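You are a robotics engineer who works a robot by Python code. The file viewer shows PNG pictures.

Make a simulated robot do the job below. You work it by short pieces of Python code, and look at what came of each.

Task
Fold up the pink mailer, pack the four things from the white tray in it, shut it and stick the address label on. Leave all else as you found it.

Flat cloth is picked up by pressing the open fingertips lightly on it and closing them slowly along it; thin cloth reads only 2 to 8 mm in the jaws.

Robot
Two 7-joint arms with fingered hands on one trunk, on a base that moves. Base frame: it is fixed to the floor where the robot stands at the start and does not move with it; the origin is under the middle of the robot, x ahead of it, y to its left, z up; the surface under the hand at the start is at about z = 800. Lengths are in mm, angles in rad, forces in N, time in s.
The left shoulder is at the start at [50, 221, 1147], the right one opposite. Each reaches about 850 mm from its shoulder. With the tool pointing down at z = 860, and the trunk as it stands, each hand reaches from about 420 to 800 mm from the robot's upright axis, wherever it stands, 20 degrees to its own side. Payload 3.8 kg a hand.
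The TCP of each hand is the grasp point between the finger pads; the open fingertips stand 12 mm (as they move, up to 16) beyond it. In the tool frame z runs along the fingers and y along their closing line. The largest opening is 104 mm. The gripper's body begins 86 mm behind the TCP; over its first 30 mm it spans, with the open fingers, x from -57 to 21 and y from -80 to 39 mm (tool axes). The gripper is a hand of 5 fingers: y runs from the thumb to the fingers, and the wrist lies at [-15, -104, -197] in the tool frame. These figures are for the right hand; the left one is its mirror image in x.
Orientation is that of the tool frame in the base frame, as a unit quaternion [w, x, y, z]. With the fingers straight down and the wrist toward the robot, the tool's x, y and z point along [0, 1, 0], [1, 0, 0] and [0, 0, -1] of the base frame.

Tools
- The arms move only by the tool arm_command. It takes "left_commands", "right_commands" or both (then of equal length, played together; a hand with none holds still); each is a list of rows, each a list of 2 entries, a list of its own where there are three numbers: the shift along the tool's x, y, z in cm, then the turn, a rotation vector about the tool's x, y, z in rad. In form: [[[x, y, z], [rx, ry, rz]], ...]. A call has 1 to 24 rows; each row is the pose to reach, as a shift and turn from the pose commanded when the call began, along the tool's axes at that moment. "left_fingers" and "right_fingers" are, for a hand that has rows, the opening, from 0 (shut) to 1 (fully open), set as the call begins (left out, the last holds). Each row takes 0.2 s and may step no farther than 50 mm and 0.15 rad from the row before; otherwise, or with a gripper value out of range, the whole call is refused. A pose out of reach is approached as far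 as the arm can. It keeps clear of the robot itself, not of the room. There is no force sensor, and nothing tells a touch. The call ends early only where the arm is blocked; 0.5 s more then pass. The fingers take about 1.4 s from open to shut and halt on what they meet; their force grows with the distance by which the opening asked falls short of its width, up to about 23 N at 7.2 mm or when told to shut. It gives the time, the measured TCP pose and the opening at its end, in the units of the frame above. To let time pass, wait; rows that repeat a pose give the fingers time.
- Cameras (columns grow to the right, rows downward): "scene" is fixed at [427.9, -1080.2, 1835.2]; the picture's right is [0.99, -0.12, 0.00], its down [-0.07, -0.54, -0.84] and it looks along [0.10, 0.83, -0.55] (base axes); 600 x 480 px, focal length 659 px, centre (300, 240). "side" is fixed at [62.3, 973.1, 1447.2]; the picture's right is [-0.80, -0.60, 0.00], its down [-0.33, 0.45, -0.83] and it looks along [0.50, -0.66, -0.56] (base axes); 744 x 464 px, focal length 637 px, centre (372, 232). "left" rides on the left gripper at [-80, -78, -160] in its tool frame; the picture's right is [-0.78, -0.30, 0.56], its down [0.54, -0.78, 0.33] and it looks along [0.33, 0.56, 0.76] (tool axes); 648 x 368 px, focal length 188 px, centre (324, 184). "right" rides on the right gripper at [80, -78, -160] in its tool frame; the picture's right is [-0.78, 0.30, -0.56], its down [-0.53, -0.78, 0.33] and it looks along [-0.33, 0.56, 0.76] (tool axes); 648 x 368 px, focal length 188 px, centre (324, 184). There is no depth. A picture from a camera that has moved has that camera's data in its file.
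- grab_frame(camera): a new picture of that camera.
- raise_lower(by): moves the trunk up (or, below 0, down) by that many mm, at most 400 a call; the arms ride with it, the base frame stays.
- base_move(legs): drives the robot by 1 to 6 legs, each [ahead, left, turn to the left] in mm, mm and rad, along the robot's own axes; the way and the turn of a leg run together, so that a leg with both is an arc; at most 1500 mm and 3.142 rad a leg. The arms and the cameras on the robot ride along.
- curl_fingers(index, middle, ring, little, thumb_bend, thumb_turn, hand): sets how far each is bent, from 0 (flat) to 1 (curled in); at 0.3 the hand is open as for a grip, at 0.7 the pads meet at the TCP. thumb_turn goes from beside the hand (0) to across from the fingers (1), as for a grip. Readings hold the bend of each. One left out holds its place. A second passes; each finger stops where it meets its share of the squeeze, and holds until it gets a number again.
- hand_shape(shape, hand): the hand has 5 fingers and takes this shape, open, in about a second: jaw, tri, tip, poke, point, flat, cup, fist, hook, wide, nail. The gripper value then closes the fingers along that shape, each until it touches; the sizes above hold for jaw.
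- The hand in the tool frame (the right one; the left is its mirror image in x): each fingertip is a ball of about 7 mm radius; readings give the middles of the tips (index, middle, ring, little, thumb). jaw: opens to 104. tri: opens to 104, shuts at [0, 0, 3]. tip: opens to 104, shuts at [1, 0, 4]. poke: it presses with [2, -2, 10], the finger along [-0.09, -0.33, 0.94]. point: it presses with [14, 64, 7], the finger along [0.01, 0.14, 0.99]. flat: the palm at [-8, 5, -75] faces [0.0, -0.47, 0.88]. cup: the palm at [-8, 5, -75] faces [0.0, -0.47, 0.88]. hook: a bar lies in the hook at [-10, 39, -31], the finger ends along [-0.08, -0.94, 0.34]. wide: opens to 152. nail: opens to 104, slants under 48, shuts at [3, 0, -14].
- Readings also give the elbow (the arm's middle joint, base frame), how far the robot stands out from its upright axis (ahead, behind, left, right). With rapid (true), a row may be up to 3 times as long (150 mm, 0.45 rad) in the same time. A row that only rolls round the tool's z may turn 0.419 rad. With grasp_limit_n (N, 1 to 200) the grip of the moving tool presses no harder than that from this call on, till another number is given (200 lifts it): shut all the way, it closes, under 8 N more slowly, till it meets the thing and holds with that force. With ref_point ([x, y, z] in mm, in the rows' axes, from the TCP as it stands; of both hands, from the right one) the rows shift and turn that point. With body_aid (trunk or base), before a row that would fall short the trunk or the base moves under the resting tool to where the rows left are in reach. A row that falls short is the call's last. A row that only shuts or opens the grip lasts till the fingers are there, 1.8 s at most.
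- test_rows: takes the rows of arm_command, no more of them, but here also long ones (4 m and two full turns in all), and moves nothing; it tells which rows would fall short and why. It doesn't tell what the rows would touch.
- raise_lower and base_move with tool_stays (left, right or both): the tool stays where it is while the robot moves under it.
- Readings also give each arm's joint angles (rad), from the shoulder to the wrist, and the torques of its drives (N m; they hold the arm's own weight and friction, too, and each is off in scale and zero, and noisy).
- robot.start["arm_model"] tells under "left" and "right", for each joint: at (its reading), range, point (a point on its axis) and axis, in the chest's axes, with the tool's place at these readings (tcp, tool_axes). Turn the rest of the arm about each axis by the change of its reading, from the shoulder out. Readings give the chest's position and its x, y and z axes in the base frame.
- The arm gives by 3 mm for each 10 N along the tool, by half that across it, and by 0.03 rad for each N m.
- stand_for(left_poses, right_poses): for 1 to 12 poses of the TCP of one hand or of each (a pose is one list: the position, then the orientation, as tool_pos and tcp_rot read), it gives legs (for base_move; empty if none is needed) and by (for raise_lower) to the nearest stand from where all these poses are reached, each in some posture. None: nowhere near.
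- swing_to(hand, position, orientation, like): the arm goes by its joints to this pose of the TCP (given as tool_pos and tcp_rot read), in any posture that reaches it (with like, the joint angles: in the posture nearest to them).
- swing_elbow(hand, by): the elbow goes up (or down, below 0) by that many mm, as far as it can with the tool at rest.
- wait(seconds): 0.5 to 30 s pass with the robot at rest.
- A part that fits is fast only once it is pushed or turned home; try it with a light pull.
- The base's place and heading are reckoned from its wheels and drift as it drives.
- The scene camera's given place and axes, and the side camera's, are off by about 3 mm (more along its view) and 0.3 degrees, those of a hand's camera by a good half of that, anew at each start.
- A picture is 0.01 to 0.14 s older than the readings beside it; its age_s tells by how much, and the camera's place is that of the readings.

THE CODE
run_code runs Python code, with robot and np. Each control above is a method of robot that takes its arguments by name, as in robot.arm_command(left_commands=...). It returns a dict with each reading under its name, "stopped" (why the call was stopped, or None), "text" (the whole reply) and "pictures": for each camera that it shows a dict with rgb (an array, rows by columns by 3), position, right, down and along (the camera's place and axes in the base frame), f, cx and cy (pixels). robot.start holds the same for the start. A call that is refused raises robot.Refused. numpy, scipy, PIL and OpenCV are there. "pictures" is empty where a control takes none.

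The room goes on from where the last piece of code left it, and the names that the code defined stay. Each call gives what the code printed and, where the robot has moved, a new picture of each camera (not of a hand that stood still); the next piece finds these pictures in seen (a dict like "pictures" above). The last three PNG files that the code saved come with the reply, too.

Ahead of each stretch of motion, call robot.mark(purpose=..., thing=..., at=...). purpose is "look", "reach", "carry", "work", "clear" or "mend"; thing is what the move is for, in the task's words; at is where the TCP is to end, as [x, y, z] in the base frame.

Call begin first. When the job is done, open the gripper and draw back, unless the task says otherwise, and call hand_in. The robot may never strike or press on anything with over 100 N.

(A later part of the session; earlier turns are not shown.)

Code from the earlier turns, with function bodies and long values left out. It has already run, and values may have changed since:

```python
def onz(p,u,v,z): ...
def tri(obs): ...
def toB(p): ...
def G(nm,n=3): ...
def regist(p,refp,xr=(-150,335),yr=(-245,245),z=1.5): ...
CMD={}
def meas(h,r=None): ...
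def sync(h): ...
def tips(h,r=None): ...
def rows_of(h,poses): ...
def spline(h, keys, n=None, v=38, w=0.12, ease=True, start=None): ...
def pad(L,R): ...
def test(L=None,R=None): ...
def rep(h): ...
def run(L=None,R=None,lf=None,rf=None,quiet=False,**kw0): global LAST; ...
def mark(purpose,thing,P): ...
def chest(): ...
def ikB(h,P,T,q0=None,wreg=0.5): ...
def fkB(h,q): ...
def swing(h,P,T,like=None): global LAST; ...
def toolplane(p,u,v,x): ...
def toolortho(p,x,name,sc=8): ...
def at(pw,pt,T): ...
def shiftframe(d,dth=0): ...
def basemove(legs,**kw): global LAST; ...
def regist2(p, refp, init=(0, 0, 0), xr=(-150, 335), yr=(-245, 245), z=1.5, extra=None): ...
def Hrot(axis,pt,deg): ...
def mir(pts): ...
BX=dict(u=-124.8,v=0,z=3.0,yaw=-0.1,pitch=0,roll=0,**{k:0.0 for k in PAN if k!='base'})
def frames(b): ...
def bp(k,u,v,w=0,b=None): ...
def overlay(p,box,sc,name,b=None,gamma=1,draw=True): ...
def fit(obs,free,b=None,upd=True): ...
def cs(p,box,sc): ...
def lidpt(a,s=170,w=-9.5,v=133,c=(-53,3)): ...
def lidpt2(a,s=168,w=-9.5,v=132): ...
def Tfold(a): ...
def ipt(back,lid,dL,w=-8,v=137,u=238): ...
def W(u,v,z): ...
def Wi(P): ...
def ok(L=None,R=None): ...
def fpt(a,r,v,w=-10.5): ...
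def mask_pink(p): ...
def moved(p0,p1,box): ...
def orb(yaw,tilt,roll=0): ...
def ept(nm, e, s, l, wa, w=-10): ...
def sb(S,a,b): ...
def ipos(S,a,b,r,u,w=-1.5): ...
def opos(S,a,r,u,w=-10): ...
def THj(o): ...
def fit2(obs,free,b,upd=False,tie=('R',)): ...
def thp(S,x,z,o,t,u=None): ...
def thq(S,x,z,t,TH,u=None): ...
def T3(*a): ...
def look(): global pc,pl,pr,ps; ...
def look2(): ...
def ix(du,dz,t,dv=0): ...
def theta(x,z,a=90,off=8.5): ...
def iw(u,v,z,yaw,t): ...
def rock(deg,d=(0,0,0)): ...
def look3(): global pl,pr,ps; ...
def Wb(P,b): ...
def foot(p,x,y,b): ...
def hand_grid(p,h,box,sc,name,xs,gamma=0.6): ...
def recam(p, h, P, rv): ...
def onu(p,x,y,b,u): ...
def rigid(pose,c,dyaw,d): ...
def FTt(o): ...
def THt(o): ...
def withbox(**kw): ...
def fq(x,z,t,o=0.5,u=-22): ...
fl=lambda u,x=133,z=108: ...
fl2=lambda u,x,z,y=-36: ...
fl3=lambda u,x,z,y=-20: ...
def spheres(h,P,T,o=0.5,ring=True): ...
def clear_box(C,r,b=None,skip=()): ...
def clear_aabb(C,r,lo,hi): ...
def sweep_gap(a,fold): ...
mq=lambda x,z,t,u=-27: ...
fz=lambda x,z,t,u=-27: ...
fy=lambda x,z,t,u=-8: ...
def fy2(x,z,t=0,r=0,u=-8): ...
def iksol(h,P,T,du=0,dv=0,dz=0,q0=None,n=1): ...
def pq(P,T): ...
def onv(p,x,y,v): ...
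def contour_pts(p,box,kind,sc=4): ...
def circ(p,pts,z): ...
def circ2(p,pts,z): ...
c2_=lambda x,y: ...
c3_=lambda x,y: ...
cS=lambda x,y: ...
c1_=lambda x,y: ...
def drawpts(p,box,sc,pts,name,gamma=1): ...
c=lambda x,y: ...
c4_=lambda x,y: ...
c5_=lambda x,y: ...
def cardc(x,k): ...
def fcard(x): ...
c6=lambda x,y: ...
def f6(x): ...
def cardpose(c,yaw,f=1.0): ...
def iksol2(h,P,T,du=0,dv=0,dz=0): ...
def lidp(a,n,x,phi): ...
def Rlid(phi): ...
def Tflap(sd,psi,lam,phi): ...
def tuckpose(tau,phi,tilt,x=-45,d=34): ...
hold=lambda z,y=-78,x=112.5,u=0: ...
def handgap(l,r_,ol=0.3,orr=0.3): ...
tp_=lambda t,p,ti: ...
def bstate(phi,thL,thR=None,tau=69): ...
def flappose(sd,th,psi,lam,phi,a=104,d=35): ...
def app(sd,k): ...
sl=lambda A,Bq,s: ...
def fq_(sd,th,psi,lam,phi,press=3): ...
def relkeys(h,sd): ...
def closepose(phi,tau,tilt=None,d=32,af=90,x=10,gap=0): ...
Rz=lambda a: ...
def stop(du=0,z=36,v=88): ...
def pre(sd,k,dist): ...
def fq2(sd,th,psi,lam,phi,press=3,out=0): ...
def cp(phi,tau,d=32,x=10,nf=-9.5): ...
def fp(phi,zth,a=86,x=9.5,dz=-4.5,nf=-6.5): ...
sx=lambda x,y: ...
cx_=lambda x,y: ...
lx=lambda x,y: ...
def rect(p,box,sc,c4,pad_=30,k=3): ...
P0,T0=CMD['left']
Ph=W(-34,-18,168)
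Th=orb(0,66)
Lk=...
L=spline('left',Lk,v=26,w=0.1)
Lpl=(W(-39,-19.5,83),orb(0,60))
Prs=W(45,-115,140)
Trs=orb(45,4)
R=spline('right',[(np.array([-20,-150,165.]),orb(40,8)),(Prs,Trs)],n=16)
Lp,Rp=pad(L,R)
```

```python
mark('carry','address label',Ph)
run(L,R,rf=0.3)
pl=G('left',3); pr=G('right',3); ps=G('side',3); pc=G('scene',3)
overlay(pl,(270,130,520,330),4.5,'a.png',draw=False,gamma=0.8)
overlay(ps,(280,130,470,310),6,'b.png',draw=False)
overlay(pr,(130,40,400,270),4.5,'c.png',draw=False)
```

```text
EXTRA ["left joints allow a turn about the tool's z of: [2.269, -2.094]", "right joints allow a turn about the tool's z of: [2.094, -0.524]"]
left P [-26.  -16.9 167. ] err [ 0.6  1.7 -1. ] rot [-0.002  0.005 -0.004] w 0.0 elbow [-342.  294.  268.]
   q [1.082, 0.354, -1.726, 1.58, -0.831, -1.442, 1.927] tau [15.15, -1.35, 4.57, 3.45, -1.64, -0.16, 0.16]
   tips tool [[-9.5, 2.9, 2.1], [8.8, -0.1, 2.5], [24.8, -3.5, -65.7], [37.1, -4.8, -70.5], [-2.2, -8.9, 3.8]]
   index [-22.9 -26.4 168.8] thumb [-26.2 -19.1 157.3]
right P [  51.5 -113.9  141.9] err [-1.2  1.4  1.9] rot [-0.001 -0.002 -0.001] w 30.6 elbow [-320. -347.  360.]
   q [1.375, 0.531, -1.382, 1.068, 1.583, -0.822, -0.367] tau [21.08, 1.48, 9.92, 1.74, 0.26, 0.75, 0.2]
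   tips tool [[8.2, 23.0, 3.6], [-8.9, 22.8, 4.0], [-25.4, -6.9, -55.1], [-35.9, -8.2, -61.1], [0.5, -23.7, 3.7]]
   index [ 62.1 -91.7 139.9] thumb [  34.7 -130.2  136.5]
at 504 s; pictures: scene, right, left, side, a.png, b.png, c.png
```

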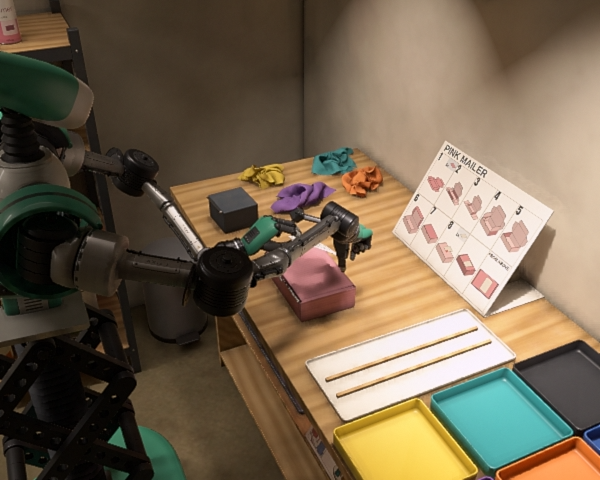

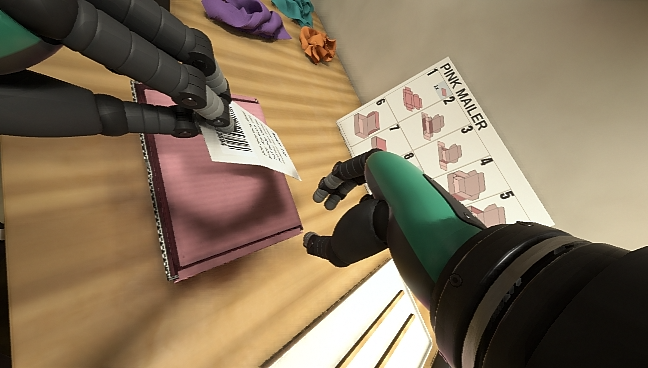

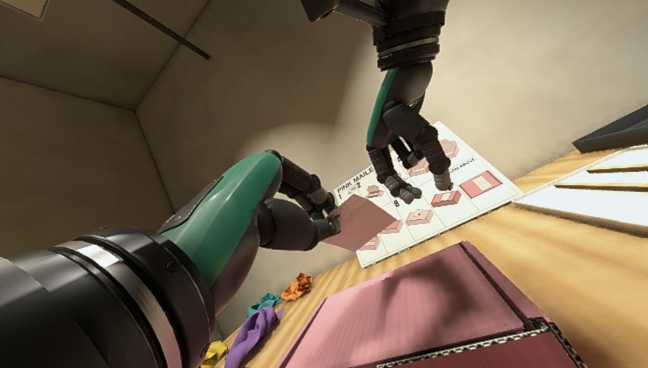

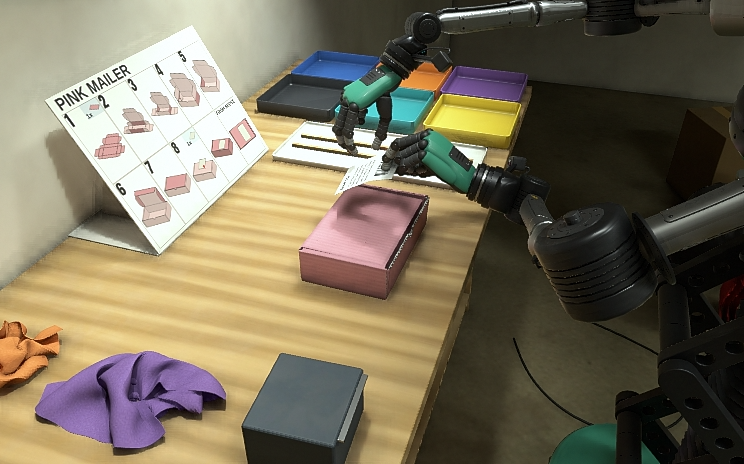

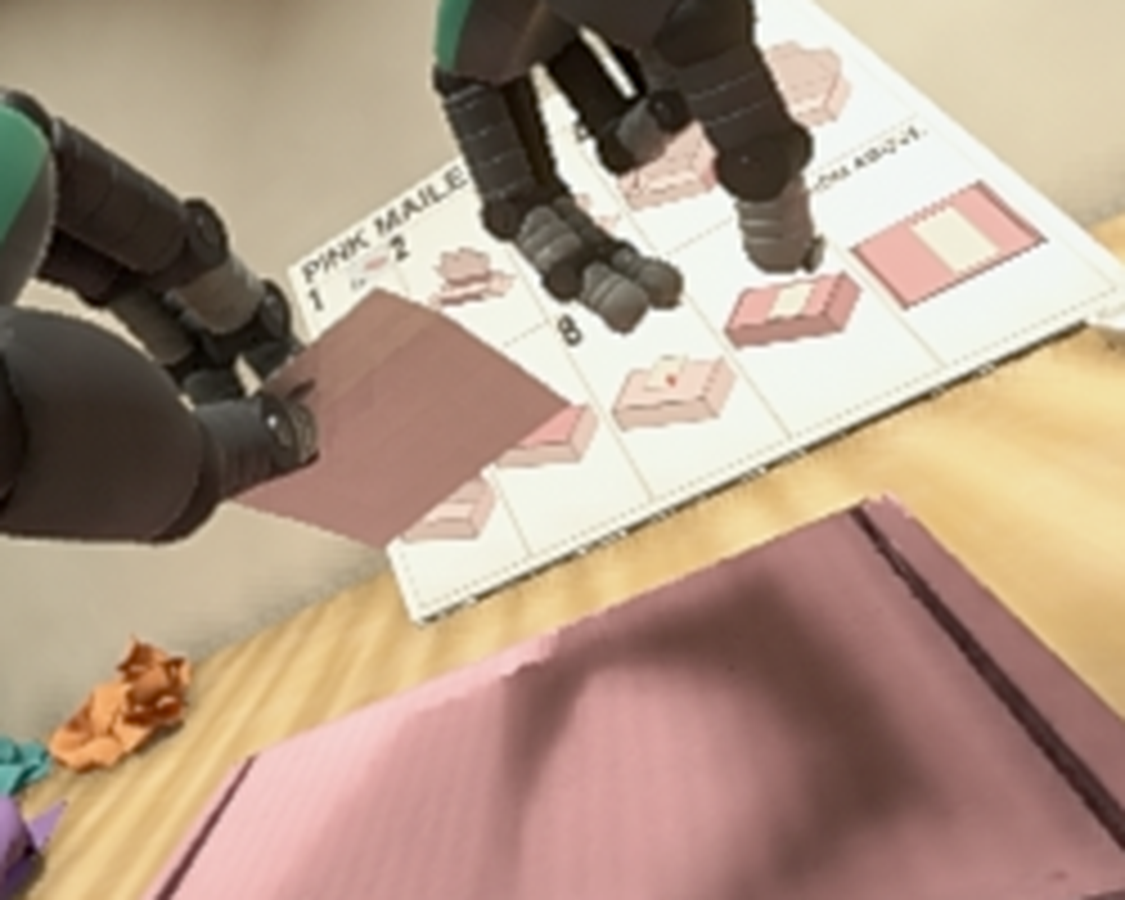

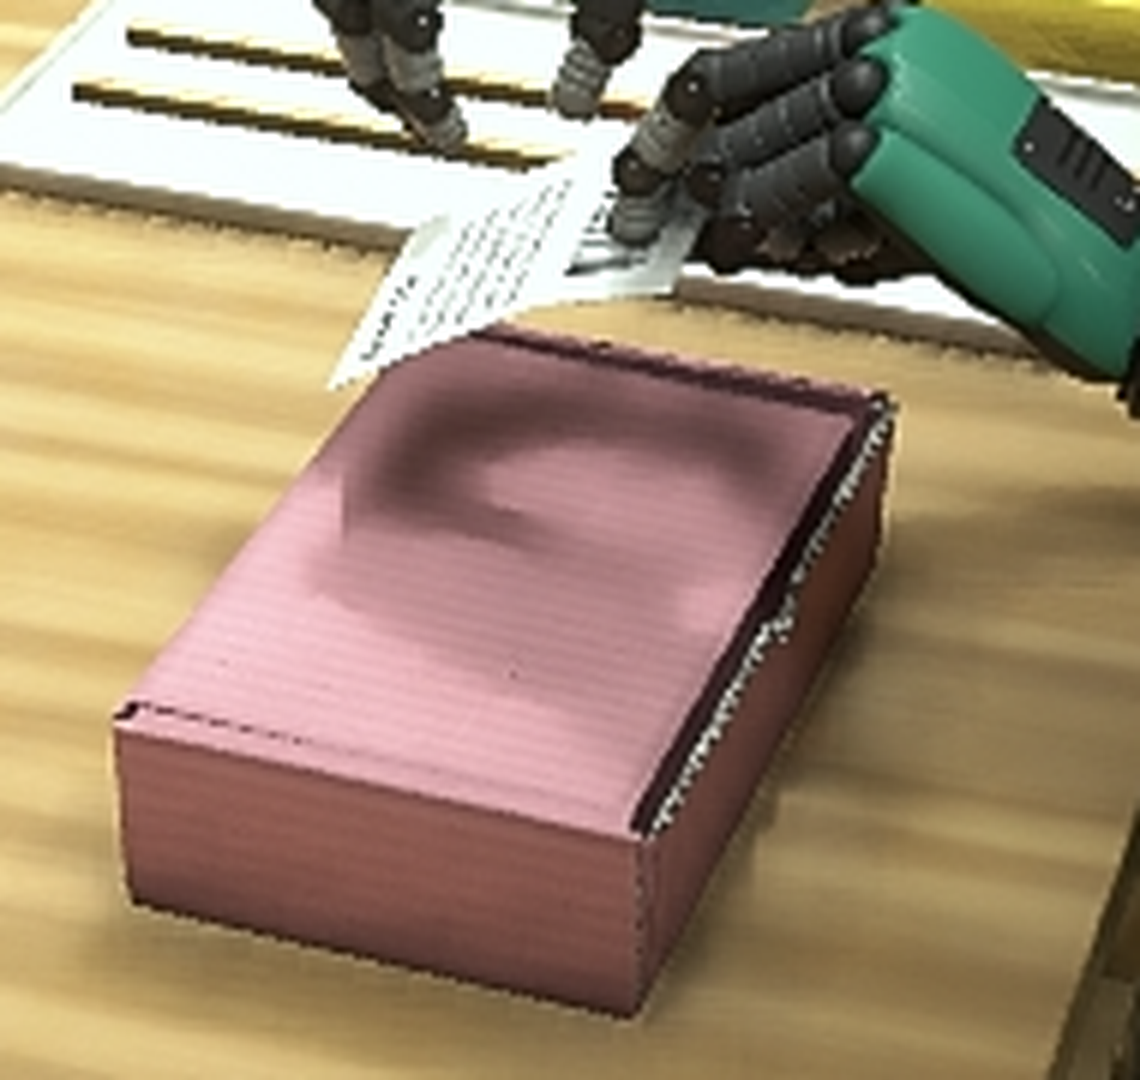

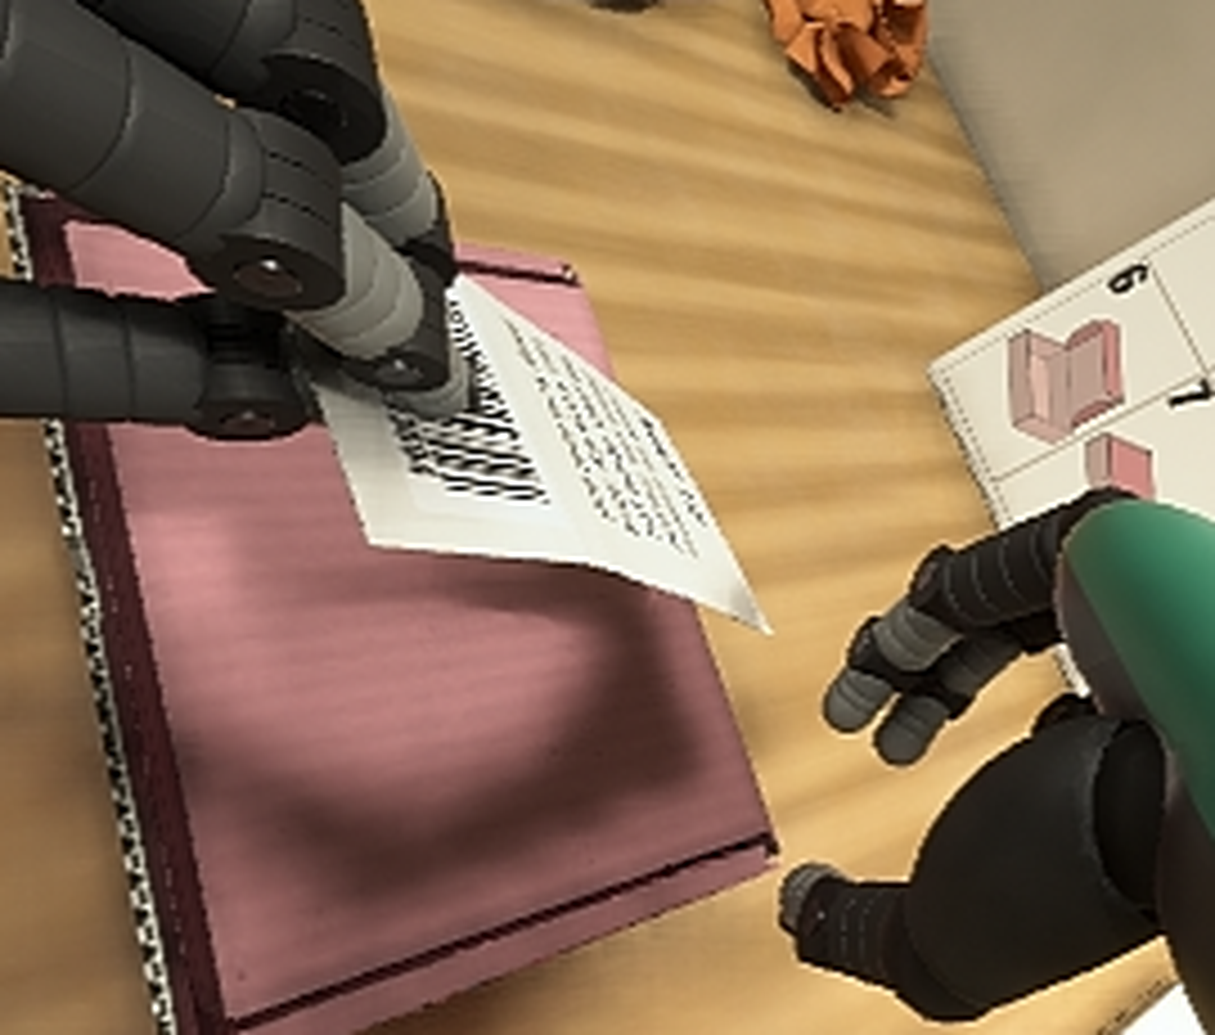

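```python
a_=lambda x,y:(pl,270+x/4.5,130+y/4.5); b_=lambda x,y:(ps,280+x/6,130+y/6); c_=lambda x,y:(pr,130+x/4.5,40+y/4.5)
res={}
for k,o in dict(nearR=[a_(378,287),c_(370,543)],h1R=[a_(435,310),c_(600,567)],farR=[a_(572,403),c_(772,634),b_(422,228)],farL=[a_(385,548),c_(660,420),b_(328,390)],h1L=[c_(457,275),b_(535,303)],
    lidBL=[b_(137,703),c_(567,280),a_(255,758)],lidFL=[b_(630,830),c_(63,223)],lidFR=[b_(848,422),c_(225,1015)],lidBR=[b_(480,335),c_(768,832),a_(848,510)]).items():
    X,e=tri(o); res[k]=X; print(k,np.round(Wi(X),1),e)
print('TCP',np.round(Wi(meas('left')[0]),1))
print('len R',np.linalg.norm(res['nearR']-res['h1R']),np.linalg.norm(res['farR']-res['h1R']),'w',np.linalg.norm(res['farR']-res['farL']))
```

```text
nearR [-46.5 -56.6 175.4] [array([-0.6,  0.1]), array([0.3, 0.7])]
h1R [ -9.5 -57.8 165.9] [array([ 0.8, -0.2]), array([-0.4, -1. ])]
farR [ 53.6 -63.4 123.6] [array([-0.3,  0.4]), array([0.8, 0.2]), array([0.3, 0.1])]
farL [ 53.3  10.7 110.8] [array([-0.5,  0.5]), array([1.2, 0.3]), array([0.5, 0.1])]
h1L [ -9.8  16.4 152.4] [array([ 1.7, -0.4]), array([0.8, 0.5])]
lidBL [ 71.4 103.9  62.4] [array([1.1, 0.5]), array([1.8, 0.4]), array([-0.8,  0.5])]
lidFL [-65.9 105.3  56.1] [array([0.4, 0.1]), array([ 0.8, -0. ])]
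lidFR [ -67.3 -104.3   58.5] [array([1.1, 0.1]), array([ 2.5, -1.4])]
lidBR [  58.9 -108.7   66.6] [array([-2.8, -2. ]), array([-4.3,  1.9]), array([-0.3, -0.1])]
TCP [-33.4 -16.3 167. ]
len R 38.293042436012264 76.15816978636455 w 75.2752298434482
at 504 s; pictures: none, as the robot has not moved
```

```python
vt=-19+2.5-1.2
Lk=[(W(-28.5,vt,130),orb(-0.5,66,9.5)),(W(-28.5,vt,114),orb(-0.5,65,10)),(W(-35.5,vt,98),orb(-0.5,61.5,10)),(W(-40.5,vt,84.5),orb(-0.5,58,10))]
L=spline('left',Lk,v=10,w=0.05)
bb=dict(BX,u=4.5)
print(len(L),ok(L),[round(clear_box(*spheres('left',P,T,0.02),bb)[0],1) for P,T in L],handgap(L[-1],CMD['right']))
mark('carry','address label',L[-1][0])
run(L)
pl=G('left',3); pr=G('right',3); ps=G('side',3)
overlay(pl,(270,130,520,330),4.5,'a.png',draw=False,gamma=0.8)
overlay(ps,(280,130,470,310),6,'b.png',draw=False)
overlay(pr,(100,50,340,290),4.5,'c.png',draw=False)
```

```text
11 True [np.float64(74.8), np.float64(66.0), np.float64(57.1), np.float64(48.3), np.float64(39.6), np.float64(31.2), np.float64(23.6), np.float64(17.9), np.float64(13.2), np.float64(10.1), np.float64(6.8)] 91
EXTRA ["left joints allow a turn about the tool's z of: [1.92, -1.92]"]
left P [-33.2 -16.6  84.4] err [-0.1  1.7 -0.1] rot [-0.     0.005 -0.001] w 0.0 elbow [-349.  275.  251.]
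   q [1.031, 0.293, -1.796, 1.443, -0.757, -1.386, 1.845] tau [14.46, -1.94, 4.31, 2.88, -1.55, -0.27, 0.15]
   tips tool [[-8.4, 2.5, 1.8], [9.8, 0.6, 1.2], [24.8, -3.5, -65.7], [37.1, -4.8, -70.5], [-1.2, -7.6, 3.9]]
   index [-30.4 -25.1  84.1] thumb [-34.  -16.3  75.8]
at 507 s; pictures: scene, left, side, a.png, b.png, c.png
```

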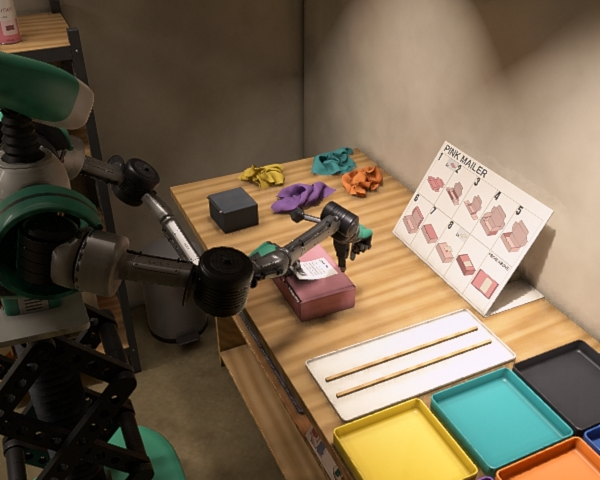

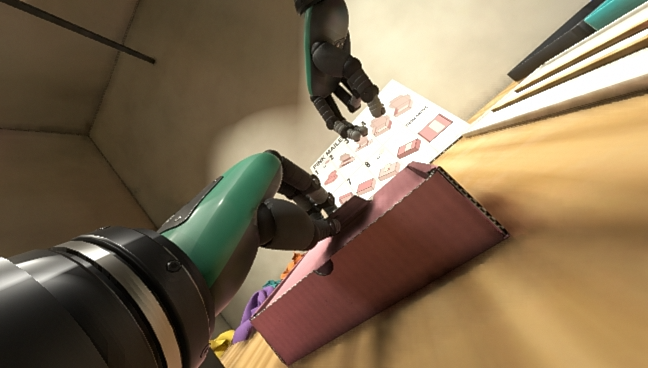

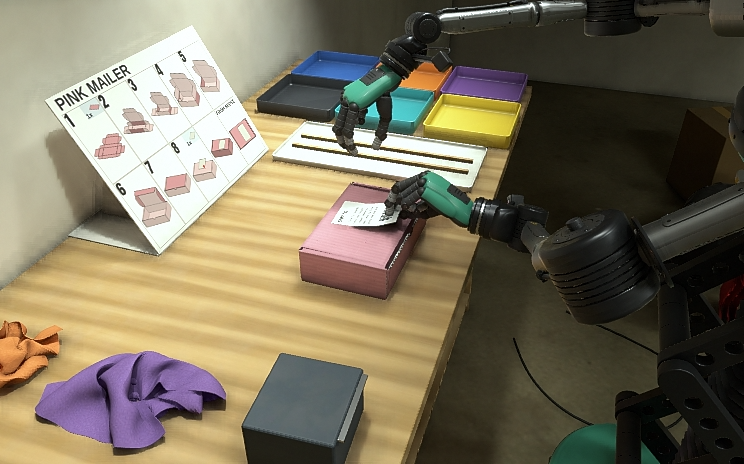

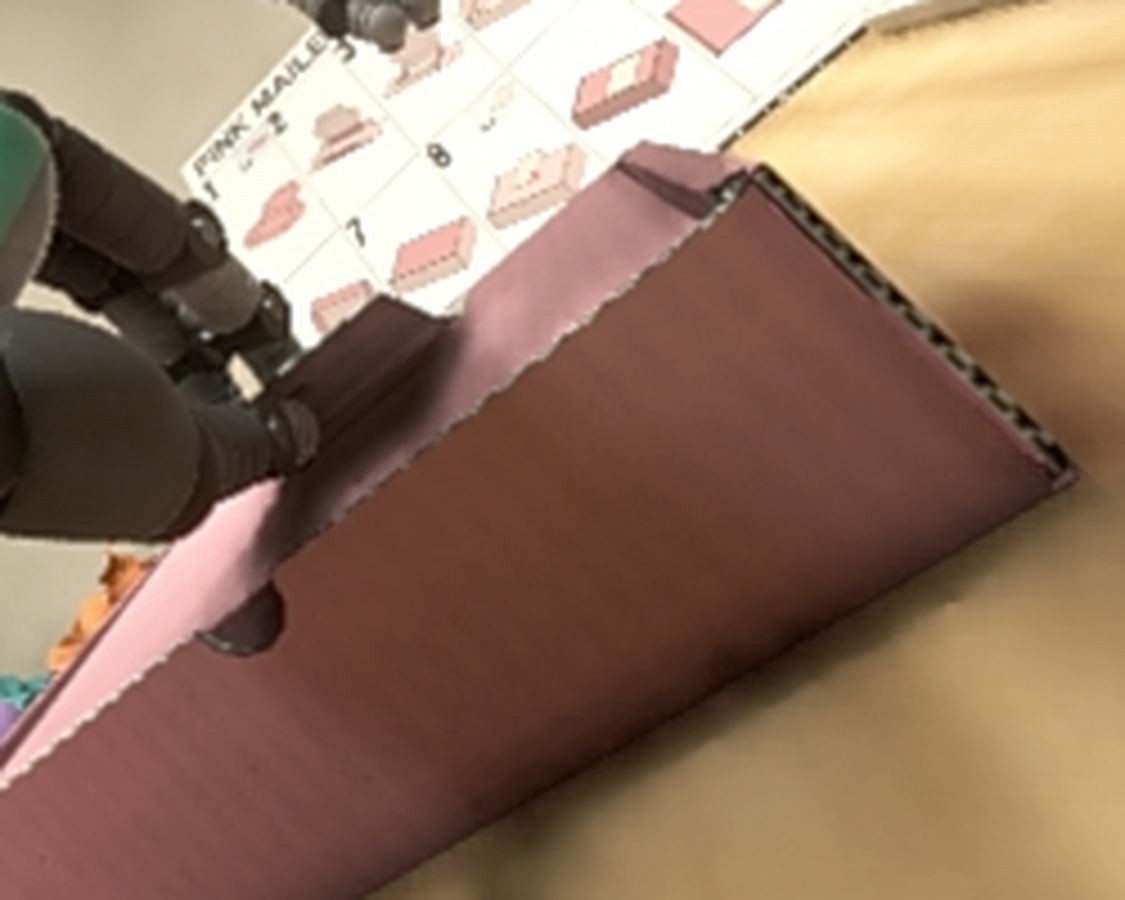

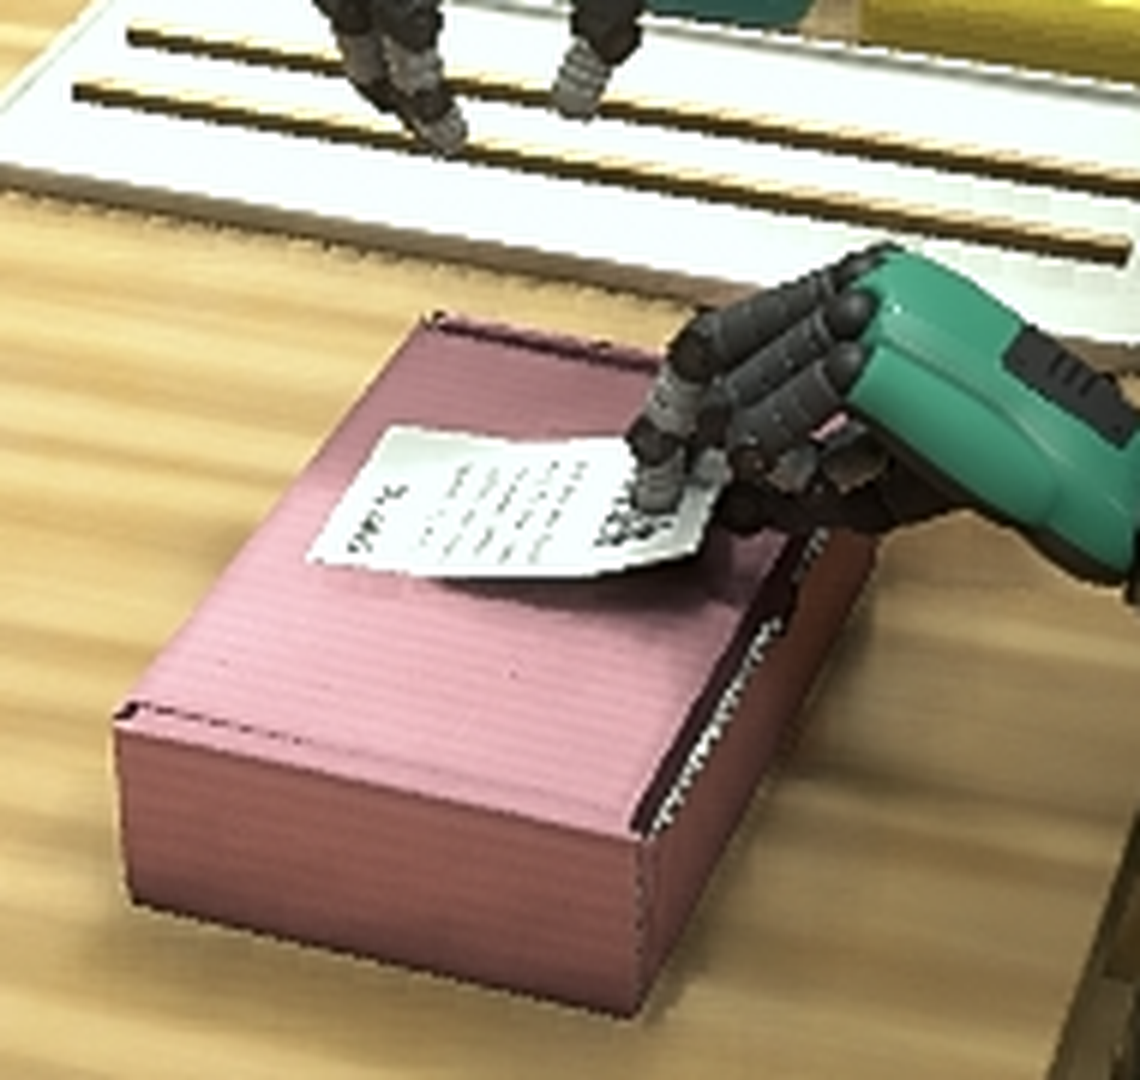

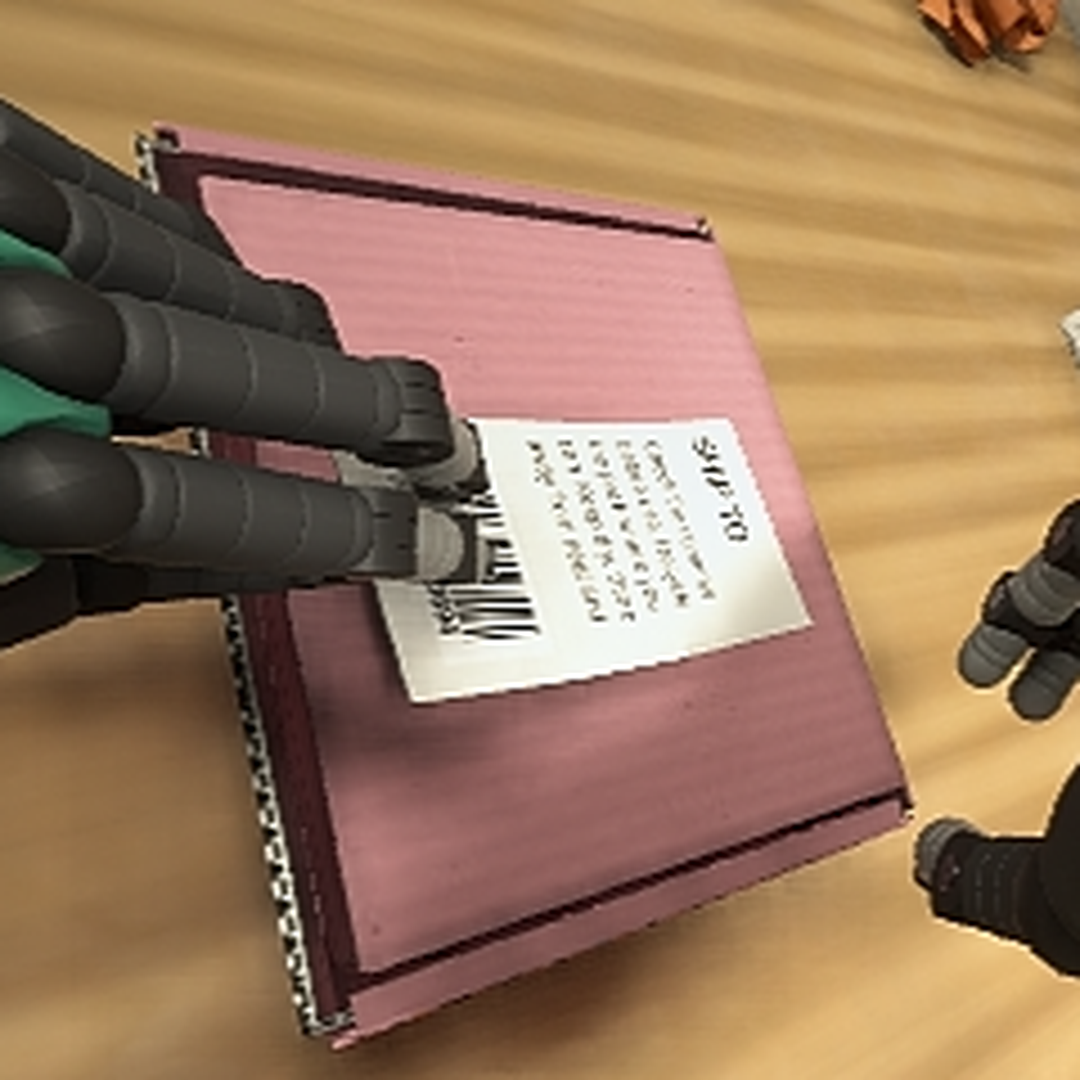

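```python
c_=lambda x,y:(pr,100+x/4.5,50+y/4.5); b_=lambda x,y:(ps,280+x/6,130+y/6); a_=lambda x,y:(pl,270+x/4.5,130+y/4.5)
for k,o in dict(farR=[c_(812,626),b_(392,425)],farL=[c_(728,418),b_(305,560)],nearR=[c_(413,703),a_(380,293)],lidBR=[c_(902,788),b_(440,330),a_(618,163)],lidBL=[c_(708,238),b_(137,700)],lidFL=[c_(198,177),b_(630,830)]).items():
    X,e=tri(o); print(k,np.round(Wi(X),1),e)
def lidz(u): return 58+(u+66)*5/140
def onlid(o):
    z=60
    for i in range(4): X=Wi(onz(*o,z)); z=lidz(X[0])
    return np.round(X,1)
for k,o in dict(farR=c_(812,626),farL=c_(728,418),h2R=c_(690,655),lidBR=c_(902,788),lidBL=c_(708,238),lidFL=c_(198,177),lidFR=c_(359,973)).items(): print(k,onlid(o))
for k,o in dict(farR=b_(392,425),farL=b_(305,560),lidBR=b_(440,330),lidBL=b_(137,700),lidFL=b_(630,830)).items(): print('side',k,onlid(o))
```

```text
farR [ 59.  -50.3  62.7] [array([ 0.9, -0.3]), array([0.5, 0.4])]
farL [55.1 26.8 63.4] [array([ 1. , -0.3]), array([0.7, 0.5])]
nearR [-52.1 -56.5  84.3] [array([-0.1, -0.2]), array([ 0.2, -0.1])]
lidBR [  67.9 -109.7   61.8] [array([-0.4,  0.9]), array([-0.5,  0.1]), array([-0.7, -0.1])]
lidBL [ 72.1 103.4  62.7] [array([ 0.9, -0.2]), array([0.8, 0.6])]
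lidFL [-65.9 105.4  56.1] [array([ 0.7, -0.1]), array([0.4, 0.1])]
farR [ 57.6 -50.4  62.4]
farL [53.9 26.9 62.3]
h2R [ 17.6 -51.6  61. ]
lidBR [  68.4 -108.7   62.8]
lidBL [ 70.1 102.5  62.9]
lidFL [-66.6 103.4  58. ]
lidFR [ -69.5 -105.5   57.9]
side farR [ 60.6 -51.5  62.5]
side farL [57.5 24.4 62.4]
side lidBR [  66.7 -108.7   62.7]
side lidBL [ 73.8 102.7  63. ]
side lidFL [-65.9 107.6  58. ]
at 507 s; pictures: none, as the robot has not moved
```

```python
P0,T0=CMD['left']
Ln=(P0+np.array([0.3,-4.8,0]),Rz(-3.5)@T0)
L=spline('left',[Ln],n=4)
Tq=orb(45,0)
R=spline('right',[(W(38,-60,112),orb(45,2)),(W(33,-22.5,86),Tq)],v=22)
Lp,Rp=pad(L,R)
print(len(R),ok(L,R),[handgap(l,r,0,0.2) for l,r in zip(Lp,Rp)])
mark('reach','address label',R[-1][0])
run(L,R,rf=0.15)
pr=G('right',3); ps=G('side',3)
overlay(ps,(280,130,470,310),6,'b.png',draw=False)
overlay(pr,(160,80,400,320),4.5,'c.png',draw=False)
```

```text
7 True [92, 80, 67, 55, 43, 35, 30]
EXTRA ["left joints allow a turn about the tool's z of: [1.92, -1.92]", "right joints allow a turn about the tool's z of: [1.571, -0.349]"]
left P [-33.3 -21.7  84.9] err [-0.4  1.4  0.4] rot [-0.002 -0.002  0.001] w 0.0 elbow [-347.  282.  256.]
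   q [1.044, 0.314, -1.81, 1.456, -0.785, -1.333, 1.874] tau [14.29, -1.97, 4.3, 3.12, -1.58, -0.3, 0.17]
   tips tool [[-8.0, 1.8, 2.3], [10.3, 0.6, 1.8], [24.8, -3.5, -65.7], [37.1, -4.8, -70.5], [-0.3, -9.0, 3.4]]
   index [-30.9 -29.8  83.8] thumb [-35.  -20.3  75.5]
right P [ 38.8 -22.8  88.4] err [-1.6  0.1  2.4] rot [-0.001 -0.002 -0.   ] w 15.0 elbow [-301. -276.  346.]
   q [1.356, 0.284, -1.482, 0.92, 1.475, -0.775, -0.209] tau [20.91, -0.53, 8.44, 1.48, 0.1, 0.79, 0.2]
   tips tool [[7.8, 14.3, 2.6], [-9.3, 14.9, 3.9], [-25.4, -6.9, -55.1], [-35.8, -8.2, -61.7], [0.3, -15.9, 3.6]]
   index [43.3 -7.2 85.8] thumb [ 27.4 -33.9  84.8]
at 509 s; pictures: scene, right, left, side, b.png, c.png
```

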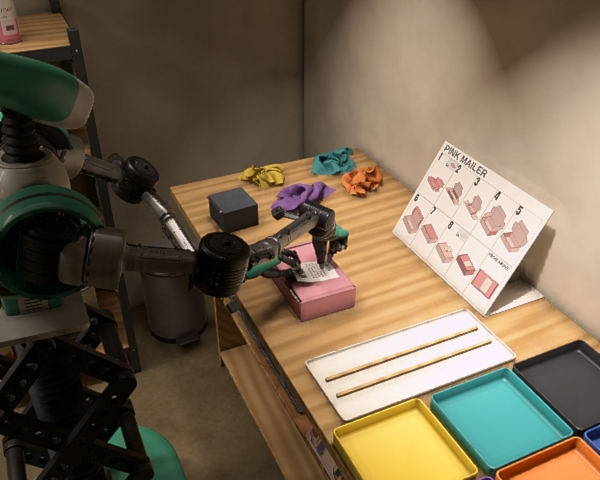

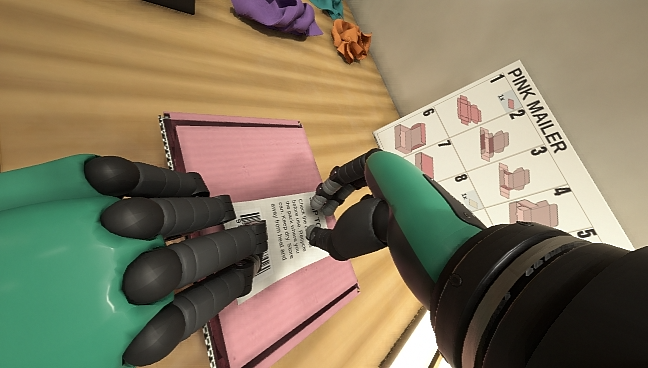

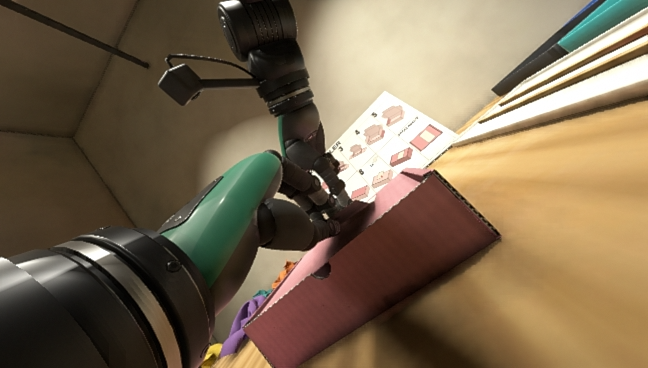

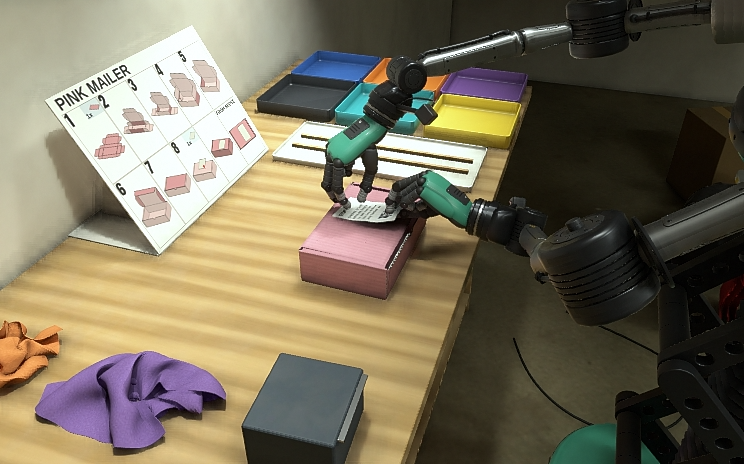

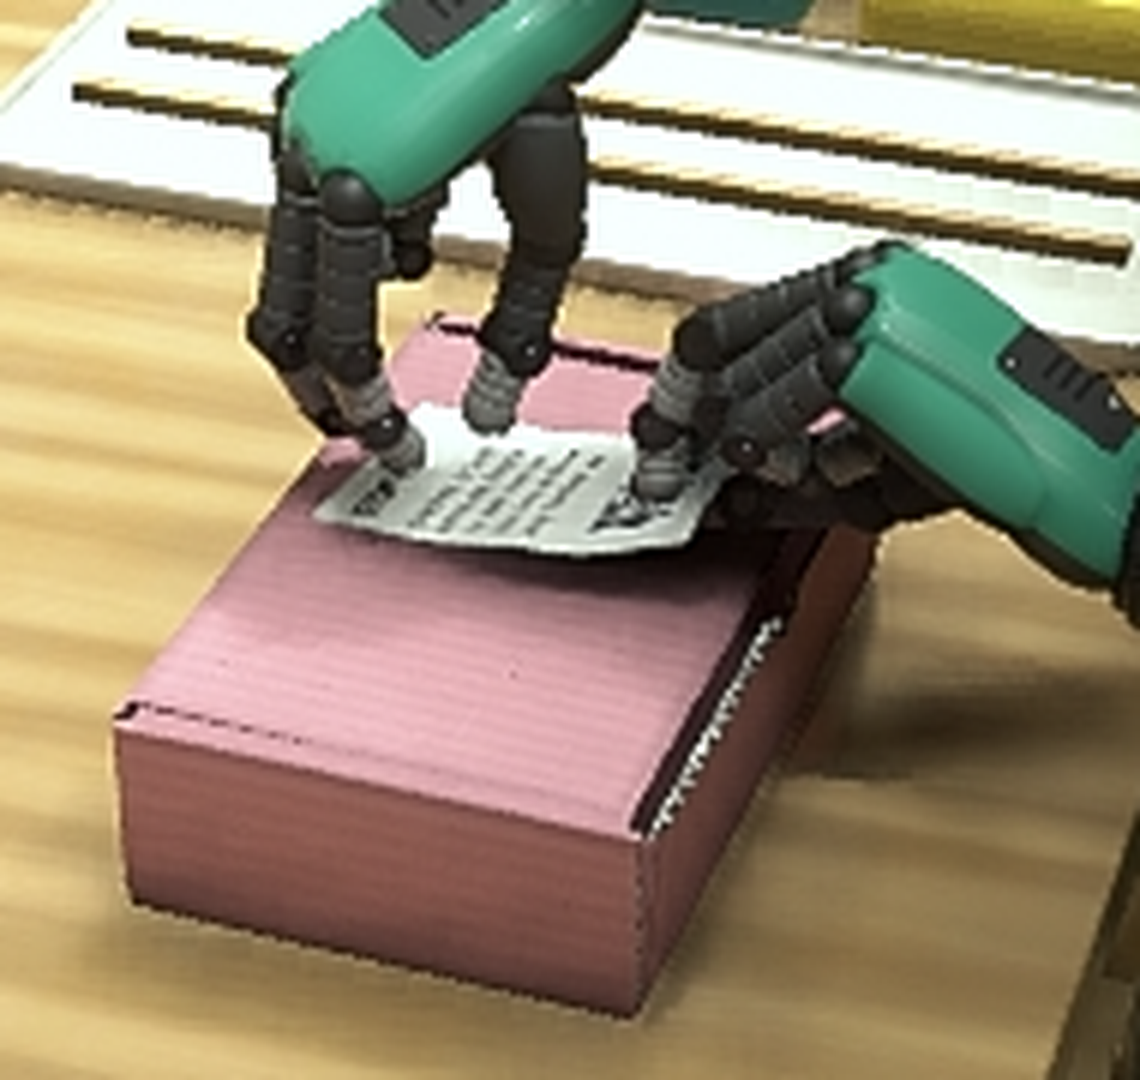

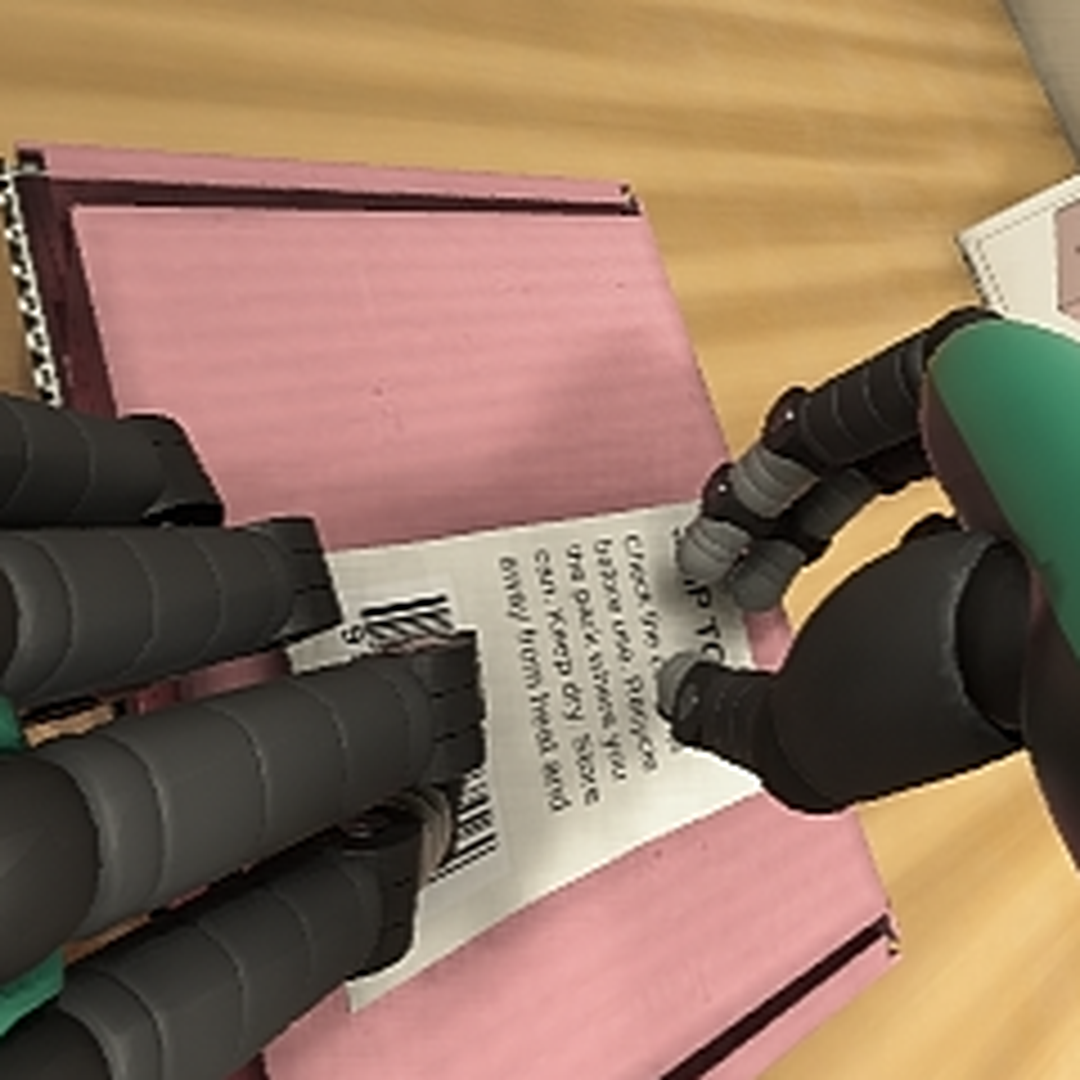

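```python
pl=G('left',3); pc=G('scene',4)
overlay(ps,(320,185,410,235),13,'a.png',draw=False)
overlay(pc,(280,245,360,295),14,'b.png',draw=False)
overlay(pl,(310,170,410,260),11,'c.png',draw=False,gamma=0.6)
c_=lambda x,y:(pr,160+x/4.5,80+y/4.5)
for k,o in dict(Ledge1=c_(690,503),Ledge2=c_(330,552),Redge1=c_(760,790),Redge2=c_(510,915),lidBR=c_(885,914),lidBL=c_(640,216),lidFL=c_(73,208)).items(): print(k,onlid(o))
for k,o in dict(farR=b_(418,403),farL=b_(312,515),h2L=b_(425,548),h1L=b_(570,557)).items(): print('side',k,onlid(o))
print(Wi(tri([c_(355,1012),(pl,356.5,201)])[0]))
```

```text
Ledge1 [55.1 12.3 62.3]
Ledge2 [-35.3  21.2  59.1]
Redge1 [ 46.2 -63.8  62. ]
Redge2 [-20.9 -62.   59.6]
lidBR [  70.1 -106.9   62.9]
lidBL [ 72.6 101.7  63. ]
lidFL [-64.6 103.9  58.1]
side farR [ 57.8 -66.   62.4]
side farL [64.3  2.4 62.7]
side h2L [28.4  6.1 61.4]
side h1L [-11.2  -5.   60. ]
[-55.10055318 -58.86841133  79.9682218 ]
at 509 s; pictures: a.png, b.png, c.png
```

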